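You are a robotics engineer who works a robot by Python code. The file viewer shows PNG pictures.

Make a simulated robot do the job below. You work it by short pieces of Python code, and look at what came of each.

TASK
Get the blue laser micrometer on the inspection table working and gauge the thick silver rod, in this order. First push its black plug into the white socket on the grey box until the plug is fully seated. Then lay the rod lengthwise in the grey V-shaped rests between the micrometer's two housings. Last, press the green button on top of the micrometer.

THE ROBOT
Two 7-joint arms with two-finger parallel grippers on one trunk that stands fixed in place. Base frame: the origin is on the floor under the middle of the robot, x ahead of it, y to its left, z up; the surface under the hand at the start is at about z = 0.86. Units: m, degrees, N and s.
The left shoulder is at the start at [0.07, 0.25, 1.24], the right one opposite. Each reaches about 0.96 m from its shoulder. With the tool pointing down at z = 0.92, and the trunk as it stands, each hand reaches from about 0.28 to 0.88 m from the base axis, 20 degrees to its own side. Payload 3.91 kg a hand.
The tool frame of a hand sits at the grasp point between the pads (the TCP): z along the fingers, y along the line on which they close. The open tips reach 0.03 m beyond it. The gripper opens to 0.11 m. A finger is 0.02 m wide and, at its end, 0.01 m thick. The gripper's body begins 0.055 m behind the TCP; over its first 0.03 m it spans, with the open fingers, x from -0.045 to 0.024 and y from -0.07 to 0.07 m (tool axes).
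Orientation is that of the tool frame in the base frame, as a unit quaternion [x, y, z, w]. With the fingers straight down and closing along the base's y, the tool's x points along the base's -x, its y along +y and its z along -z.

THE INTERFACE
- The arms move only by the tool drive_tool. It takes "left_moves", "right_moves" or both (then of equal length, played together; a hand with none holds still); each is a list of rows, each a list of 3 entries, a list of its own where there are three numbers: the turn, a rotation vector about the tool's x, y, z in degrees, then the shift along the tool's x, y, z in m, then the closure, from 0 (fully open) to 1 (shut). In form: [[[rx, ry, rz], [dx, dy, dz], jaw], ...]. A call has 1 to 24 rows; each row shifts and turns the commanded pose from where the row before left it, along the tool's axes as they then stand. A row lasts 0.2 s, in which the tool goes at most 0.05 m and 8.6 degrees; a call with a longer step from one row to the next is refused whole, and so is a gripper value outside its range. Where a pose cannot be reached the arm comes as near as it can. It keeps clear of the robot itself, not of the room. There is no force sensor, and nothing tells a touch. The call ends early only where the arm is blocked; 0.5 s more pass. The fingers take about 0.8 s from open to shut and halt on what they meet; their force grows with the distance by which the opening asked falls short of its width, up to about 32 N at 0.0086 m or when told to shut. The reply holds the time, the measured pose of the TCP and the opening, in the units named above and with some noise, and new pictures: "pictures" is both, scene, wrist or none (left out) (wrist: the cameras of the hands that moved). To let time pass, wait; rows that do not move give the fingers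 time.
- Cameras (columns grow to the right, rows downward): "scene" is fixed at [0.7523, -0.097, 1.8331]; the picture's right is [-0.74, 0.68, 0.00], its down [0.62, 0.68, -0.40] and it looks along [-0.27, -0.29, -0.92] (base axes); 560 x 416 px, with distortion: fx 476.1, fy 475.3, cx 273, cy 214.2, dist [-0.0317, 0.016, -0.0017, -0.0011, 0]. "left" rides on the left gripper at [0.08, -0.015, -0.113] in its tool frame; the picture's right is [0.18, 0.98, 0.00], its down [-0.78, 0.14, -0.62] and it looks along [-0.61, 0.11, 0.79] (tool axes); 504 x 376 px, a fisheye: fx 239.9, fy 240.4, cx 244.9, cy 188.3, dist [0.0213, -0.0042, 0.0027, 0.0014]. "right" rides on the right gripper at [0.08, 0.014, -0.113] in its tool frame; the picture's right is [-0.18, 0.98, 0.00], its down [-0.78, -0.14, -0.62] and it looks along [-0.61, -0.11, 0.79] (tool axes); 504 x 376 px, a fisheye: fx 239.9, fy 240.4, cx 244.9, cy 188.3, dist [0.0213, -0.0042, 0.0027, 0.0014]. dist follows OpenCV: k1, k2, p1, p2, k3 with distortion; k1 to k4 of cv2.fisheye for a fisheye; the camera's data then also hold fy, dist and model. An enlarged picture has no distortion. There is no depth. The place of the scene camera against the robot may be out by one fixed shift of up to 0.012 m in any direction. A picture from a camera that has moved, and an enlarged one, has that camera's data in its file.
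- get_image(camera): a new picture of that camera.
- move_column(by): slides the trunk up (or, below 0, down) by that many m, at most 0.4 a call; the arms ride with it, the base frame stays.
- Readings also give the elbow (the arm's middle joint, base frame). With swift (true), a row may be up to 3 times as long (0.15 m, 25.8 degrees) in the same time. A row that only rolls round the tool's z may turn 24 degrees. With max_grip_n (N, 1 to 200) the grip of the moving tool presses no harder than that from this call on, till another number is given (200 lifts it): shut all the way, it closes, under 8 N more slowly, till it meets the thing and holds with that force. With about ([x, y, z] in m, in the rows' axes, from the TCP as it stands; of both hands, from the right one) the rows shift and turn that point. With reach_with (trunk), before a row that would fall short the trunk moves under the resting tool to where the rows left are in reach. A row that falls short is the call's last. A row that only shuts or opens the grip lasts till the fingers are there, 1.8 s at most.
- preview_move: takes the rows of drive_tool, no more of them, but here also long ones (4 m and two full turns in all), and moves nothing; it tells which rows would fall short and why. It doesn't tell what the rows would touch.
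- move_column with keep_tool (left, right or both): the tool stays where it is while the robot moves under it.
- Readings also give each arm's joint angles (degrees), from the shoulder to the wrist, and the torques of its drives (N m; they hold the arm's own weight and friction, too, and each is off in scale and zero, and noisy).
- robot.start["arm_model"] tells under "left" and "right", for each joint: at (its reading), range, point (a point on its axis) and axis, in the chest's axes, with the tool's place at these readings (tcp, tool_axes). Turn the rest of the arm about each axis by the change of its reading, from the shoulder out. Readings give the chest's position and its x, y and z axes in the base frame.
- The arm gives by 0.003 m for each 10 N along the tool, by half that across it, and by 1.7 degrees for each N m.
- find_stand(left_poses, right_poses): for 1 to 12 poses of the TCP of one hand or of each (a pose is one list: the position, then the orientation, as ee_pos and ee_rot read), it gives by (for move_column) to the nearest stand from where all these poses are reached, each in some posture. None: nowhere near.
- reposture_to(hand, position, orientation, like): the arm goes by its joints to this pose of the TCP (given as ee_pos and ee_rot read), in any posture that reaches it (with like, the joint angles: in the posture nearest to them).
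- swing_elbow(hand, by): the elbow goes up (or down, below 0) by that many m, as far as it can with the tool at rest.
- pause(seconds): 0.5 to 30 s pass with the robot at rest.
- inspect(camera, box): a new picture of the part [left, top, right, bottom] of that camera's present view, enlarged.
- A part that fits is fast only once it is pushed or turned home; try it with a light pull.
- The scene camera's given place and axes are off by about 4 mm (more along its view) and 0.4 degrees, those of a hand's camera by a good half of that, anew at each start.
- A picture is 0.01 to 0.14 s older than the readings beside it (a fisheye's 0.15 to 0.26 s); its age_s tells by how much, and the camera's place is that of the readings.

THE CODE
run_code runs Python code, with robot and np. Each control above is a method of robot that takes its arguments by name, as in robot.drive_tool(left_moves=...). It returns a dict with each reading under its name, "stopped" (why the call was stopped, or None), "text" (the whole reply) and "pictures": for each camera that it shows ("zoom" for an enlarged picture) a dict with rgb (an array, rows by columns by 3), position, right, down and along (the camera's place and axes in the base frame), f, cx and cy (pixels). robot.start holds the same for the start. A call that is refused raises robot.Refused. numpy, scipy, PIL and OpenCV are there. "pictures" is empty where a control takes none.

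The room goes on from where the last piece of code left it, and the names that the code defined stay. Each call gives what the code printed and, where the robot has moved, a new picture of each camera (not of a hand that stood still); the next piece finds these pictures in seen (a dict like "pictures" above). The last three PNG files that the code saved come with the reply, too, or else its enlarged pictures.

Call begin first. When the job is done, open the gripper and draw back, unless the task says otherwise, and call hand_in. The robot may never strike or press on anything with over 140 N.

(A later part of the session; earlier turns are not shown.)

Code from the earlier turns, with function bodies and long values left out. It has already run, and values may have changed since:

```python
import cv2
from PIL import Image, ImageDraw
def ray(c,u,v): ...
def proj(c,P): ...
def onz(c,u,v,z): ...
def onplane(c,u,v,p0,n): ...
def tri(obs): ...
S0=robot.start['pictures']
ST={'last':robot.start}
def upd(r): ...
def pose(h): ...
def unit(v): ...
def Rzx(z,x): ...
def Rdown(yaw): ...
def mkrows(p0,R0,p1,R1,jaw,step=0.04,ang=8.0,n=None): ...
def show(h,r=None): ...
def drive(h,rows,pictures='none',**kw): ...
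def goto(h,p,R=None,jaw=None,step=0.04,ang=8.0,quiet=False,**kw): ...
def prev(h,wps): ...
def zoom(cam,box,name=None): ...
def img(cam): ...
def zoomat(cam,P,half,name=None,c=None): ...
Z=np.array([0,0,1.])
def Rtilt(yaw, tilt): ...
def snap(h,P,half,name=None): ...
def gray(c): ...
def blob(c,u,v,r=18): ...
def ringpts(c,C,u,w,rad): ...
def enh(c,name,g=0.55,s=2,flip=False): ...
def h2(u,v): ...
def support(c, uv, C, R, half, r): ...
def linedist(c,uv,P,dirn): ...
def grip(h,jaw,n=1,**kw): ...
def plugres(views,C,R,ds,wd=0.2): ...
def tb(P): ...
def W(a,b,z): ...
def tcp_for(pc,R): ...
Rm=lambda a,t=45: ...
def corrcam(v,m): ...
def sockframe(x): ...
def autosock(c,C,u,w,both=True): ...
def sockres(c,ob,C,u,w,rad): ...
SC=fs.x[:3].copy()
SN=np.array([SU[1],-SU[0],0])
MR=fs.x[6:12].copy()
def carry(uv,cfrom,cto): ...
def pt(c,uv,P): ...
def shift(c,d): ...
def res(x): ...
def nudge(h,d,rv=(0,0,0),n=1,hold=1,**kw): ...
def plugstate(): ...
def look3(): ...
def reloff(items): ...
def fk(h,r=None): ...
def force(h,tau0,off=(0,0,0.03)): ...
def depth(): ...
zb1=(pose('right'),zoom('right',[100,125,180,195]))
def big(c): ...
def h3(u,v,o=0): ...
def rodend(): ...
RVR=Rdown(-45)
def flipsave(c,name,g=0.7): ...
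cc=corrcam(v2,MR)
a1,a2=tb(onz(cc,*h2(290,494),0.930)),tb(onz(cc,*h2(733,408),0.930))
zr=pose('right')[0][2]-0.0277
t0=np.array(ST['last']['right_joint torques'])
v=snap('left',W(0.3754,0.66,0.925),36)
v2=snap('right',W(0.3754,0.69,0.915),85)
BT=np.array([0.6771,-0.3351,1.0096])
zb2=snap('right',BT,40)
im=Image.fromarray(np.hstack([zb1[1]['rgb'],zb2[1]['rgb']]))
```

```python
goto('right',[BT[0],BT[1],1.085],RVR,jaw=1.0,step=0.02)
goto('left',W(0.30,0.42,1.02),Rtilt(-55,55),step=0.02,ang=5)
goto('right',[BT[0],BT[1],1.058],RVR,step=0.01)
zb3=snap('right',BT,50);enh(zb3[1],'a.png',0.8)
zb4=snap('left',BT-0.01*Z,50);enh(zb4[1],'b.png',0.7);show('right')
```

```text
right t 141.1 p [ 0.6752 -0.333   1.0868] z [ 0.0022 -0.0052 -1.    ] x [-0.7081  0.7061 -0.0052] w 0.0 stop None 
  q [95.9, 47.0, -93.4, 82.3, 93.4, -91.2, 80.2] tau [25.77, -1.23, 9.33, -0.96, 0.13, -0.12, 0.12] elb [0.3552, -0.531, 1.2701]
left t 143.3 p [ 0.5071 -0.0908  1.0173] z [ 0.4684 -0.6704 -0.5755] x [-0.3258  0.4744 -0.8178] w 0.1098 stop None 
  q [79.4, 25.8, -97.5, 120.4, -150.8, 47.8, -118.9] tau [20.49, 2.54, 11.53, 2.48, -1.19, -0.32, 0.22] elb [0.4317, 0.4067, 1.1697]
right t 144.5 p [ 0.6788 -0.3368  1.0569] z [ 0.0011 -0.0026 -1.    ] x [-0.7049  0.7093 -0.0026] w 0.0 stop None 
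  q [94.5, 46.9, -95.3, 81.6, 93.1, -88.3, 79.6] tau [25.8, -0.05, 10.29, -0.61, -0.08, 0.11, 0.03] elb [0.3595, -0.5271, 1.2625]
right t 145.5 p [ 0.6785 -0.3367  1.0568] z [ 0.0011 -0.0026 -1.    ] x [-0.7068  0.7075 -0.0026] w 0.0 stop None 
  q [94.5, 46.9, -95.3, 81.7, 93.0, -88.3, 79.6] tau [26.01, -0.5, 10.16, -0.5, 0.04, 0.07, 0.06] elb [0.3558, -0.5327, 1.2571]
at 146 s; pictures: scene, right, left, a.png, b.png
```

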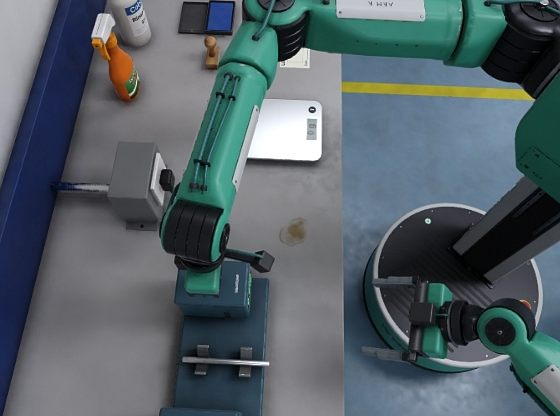

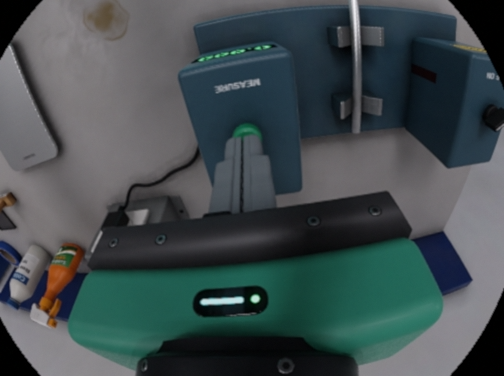

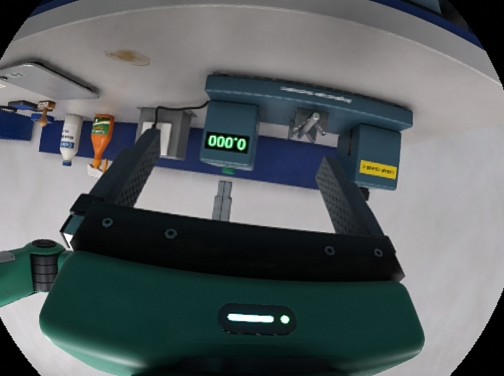

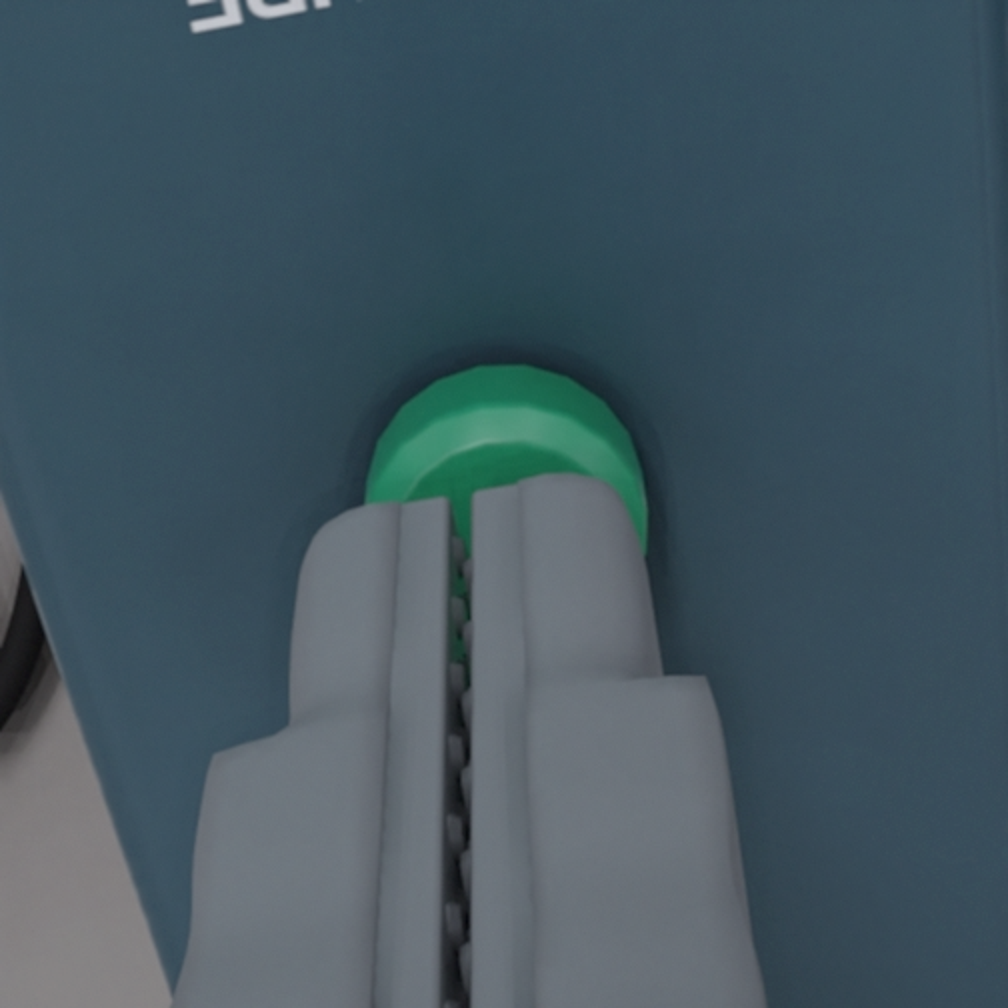

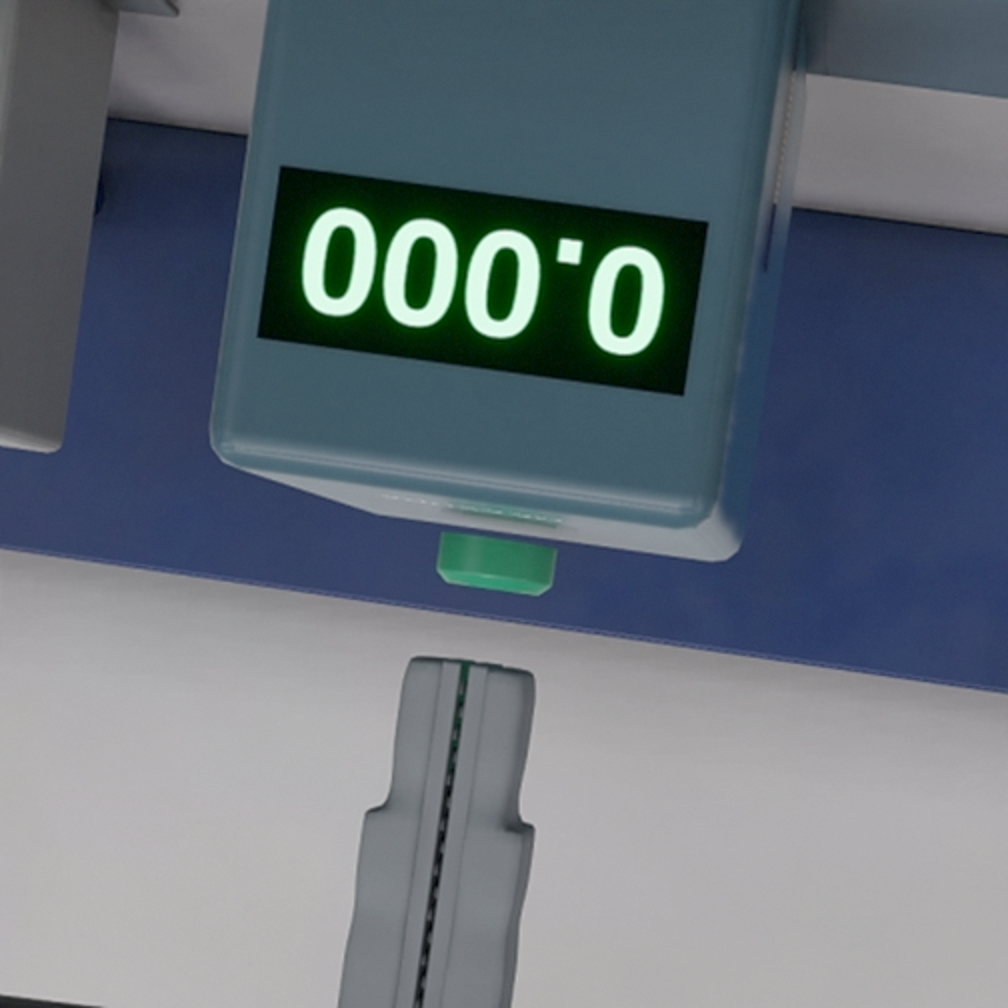

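```python
P,e=tri([(corrcam(zb1,MR),273,289),(corrcam(zb2,MR),781-504,272),(zb4[1],*h2(494,588)),(corrcam(zb3,MR),*h2(512,540))]);print(P,tb(P),e,tb(pose('right')[0]))
p,R=pose('right');nudge('right',np.array([P[0],P[1],P[2]+0.03+0.005])-p,n=3,hold=2);show('right')
upd(robot.pause(seconds=0.5));t0=np.array(ST['last']['right_joint torques'])
ims=[]
for i in range(8):
    nudge('right',[0,0,-0.002],n=1,hold=1);F=force('right',t0);print(pose('right')[0],F)
    z=zoomat('left',BT-0.015*Z,45);ims.append(cv2.resize(z['rgb'][::-1,::-1],(336,336)))
    if F[2]<-12:break
while len(ims)<8:ims.append(ims[0]*0)
Image.fromarray(np.vstack([np.hstack(ims[:4]),np.hstack(ims[4:])])).save('a.png')
```

```text
[ 0.679  -0.3379  1.0128] [0.2483 0.7167 1.0128] [0.0015 0.0011 0.0021 0.0007] [0.2488 0.7154 1.0568]
right t 146.6 p [ 0.6798 -0.3369  1.0481] z [ 0.0003 -0.0045 -1.    ] x [-0.7081  0.7061 -0.0034] w 0.0 stop None 
  q [93.7, 46.8, -95.4, 81.5, 92.6, -87.6, 79.6] tau [26.6, -0.13, 9.46, 0.28, 0.05, 0.08, 0.01] elb [0.3603, -0.5269, 1.2565]
[ 0.6792 -0.336   1.0461] [ 0.6127  0.0544 -0.4036]
[ 0.68   -0.3375  1.0438] [ 0.6968  0.7031 -0.2821]
[ 0.6791 -0.3367  1.0425] [ 1.0385  0.09   -0.8304]
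[ 0.6804 -0.3385  1.042 ] [ 0.4081  0.749  -2.8839]
[ 0.6793 -0.3379  1.0399] [-0.5776  1.1501 -2.8397]
[ 0.68   -0.3369  1.0388] [-0.32    1.4383 -4.7045]
[ 0.6799 -0.3369  1.0387] [-0.1803  1.7175 -9.9523]
[ 0.6799 -0.3369  1.0386] [ -0.185    2.3565 -12.8862]
at 152 s; pictures: scene, right, a.png
```

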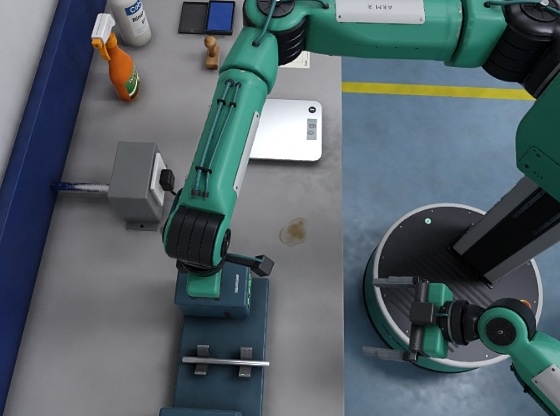

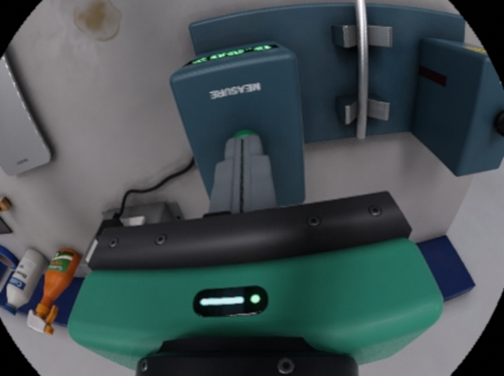

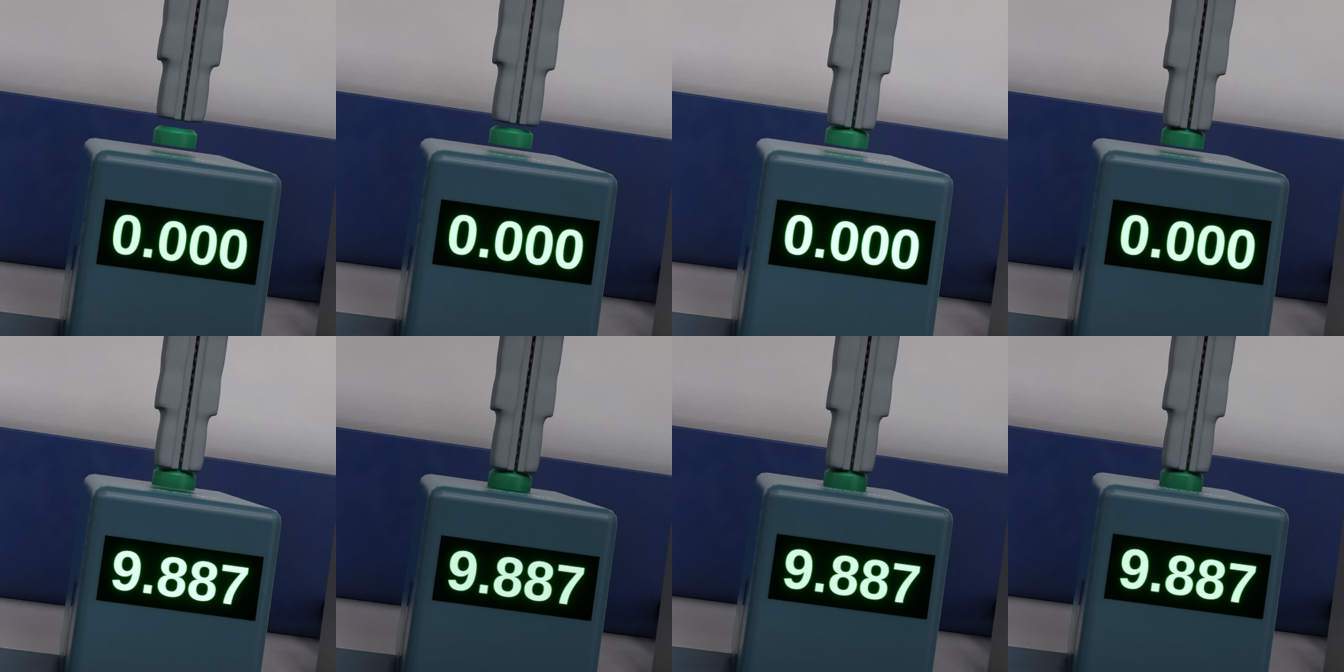

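```python
nudge('right',[0,0,0.11],n=7,hold=1)
goto('right',[0.45,-0.48,1.20],Rdown(-30),jaw=0.0,step=0.03,ang=6)
upd(robot.pause(seconds=2))
v=snap('left',W(0.25,0.70,0.95),130);flipsave(v[1],'a.png')
goto('left',[0.45,0.10,1.15],Rtilt(-55,35),step=0.03,ang=5)
z=zoomat('scene',SC-0.01*SN,40);enh(z,'b.png',0.8)
now=img('scene');Image.fromarray(np.hstack([S0['scene']['rgb'],now['rgb']])).save('c.png')
```

```text
right t 156.3 p [ 0.4494 -0.4777  1.2018] z [ 0.003   0.0033 -1.    ] x [-0.8637  0.5041 -0.0009] w 0.1098 stop None 
  q [103.8, 82.5, -81.2, 112.5, 100.6, -109.6, 62.4] tau [12.51, -4.0, 8.27, -1.21, 0.06, -0.05, 0.05] elb [0.1382, -0.6452, 1.2648]
left t 161.0 p [0.4527 0.1021 1.1504] z [ 0.3295 -0.4702 -0.8188] x [-0.4702  0.6703 -0.5741] w 0.1098 stop None 
  q [108.2, 52.6, -97.3, 135.8, -95.5, 56.5, -146.9] tau [15.74, -2.01, 9.47, -2.79, -0.97, -0.26, 0.2] elb [0.3197, 0.5551, 1.3194]
at 161 s; pictures: scene, right, left, a.png, b.png, c.png
```

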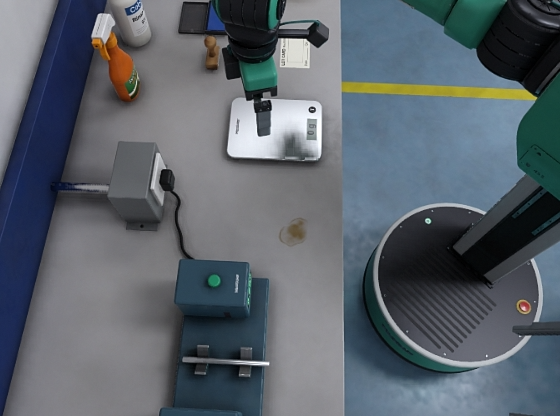

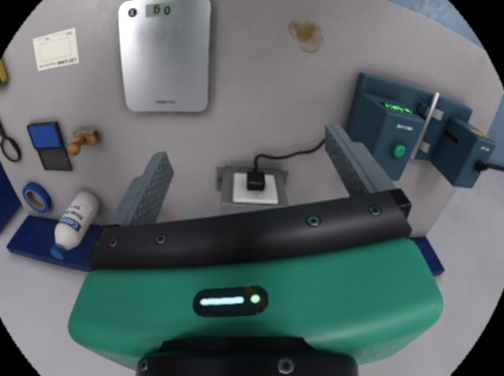

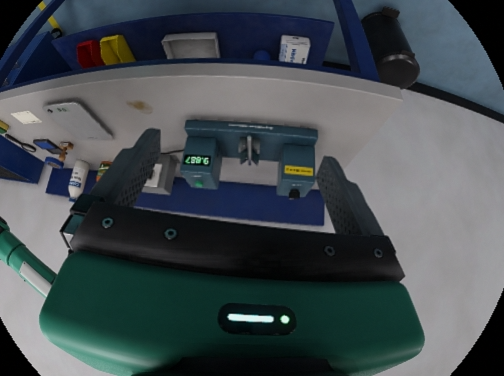

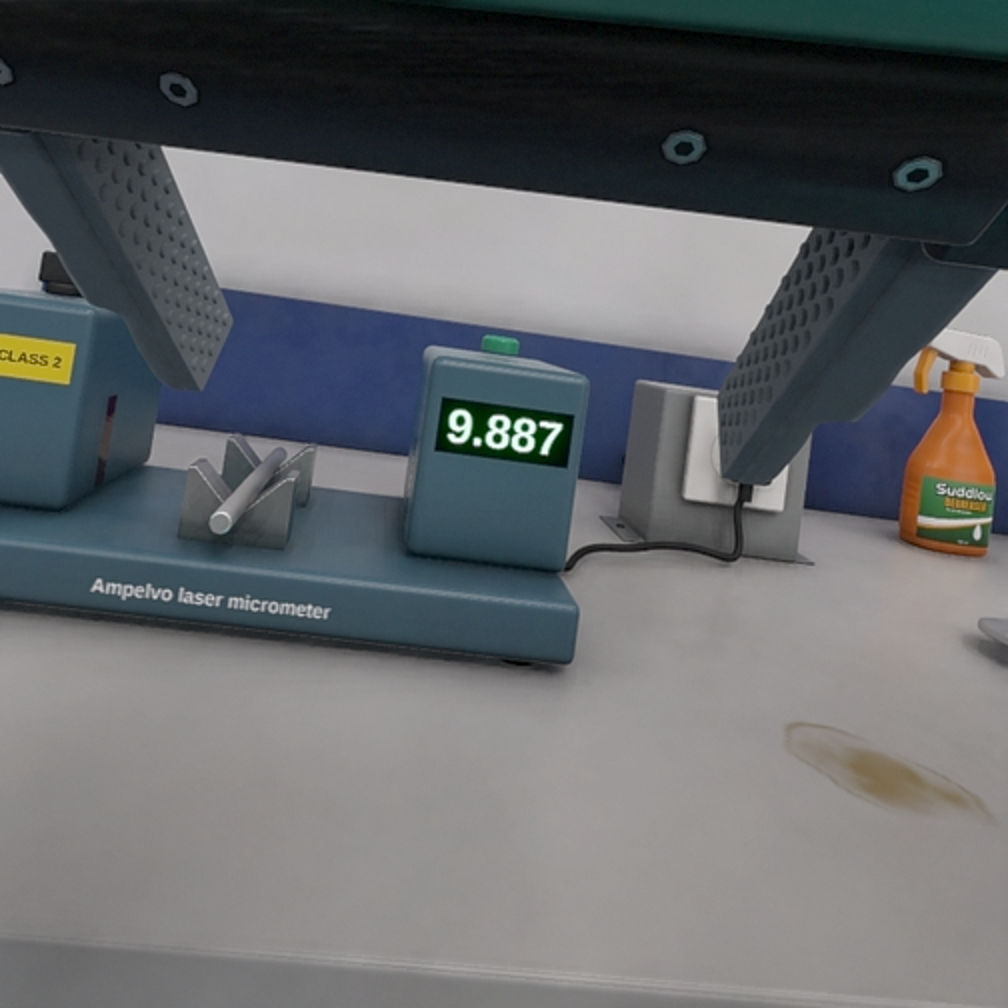

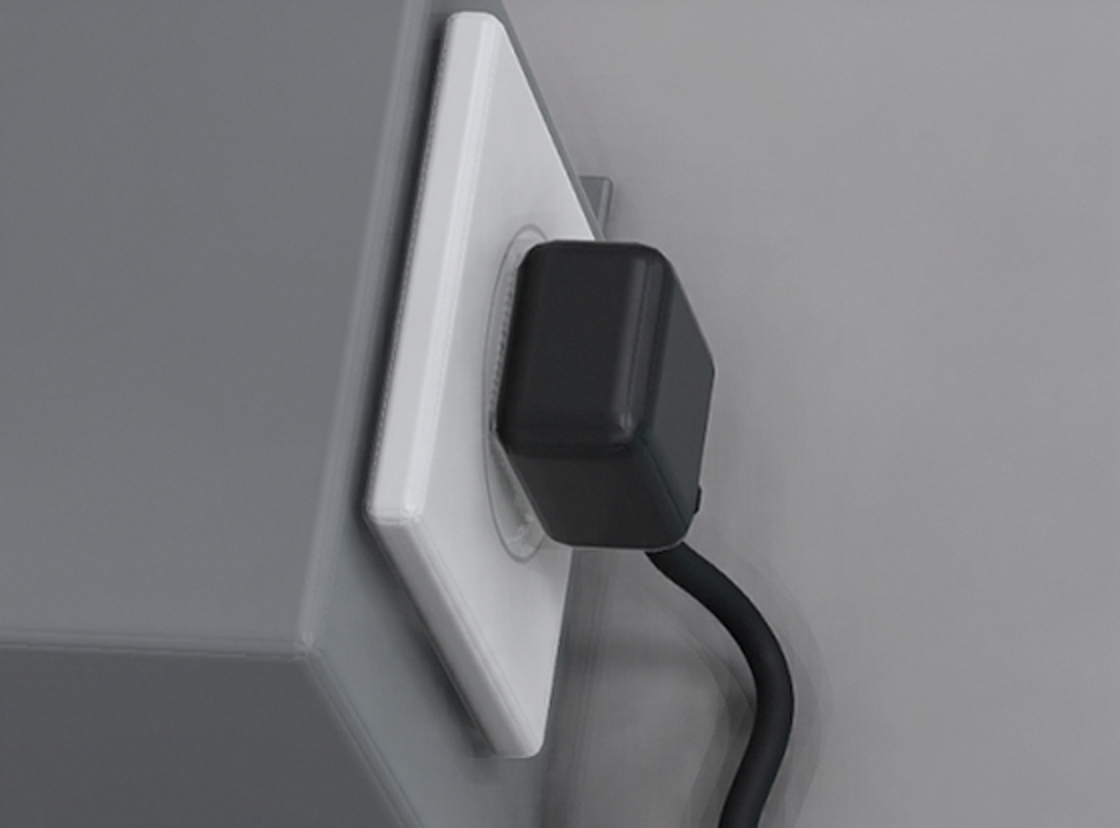

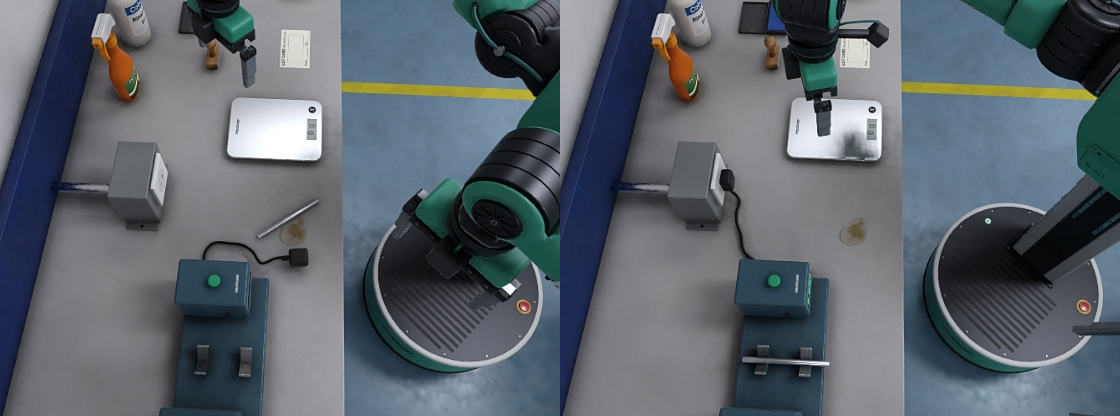

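Request:
hand_in()

```text
Handed in.
```

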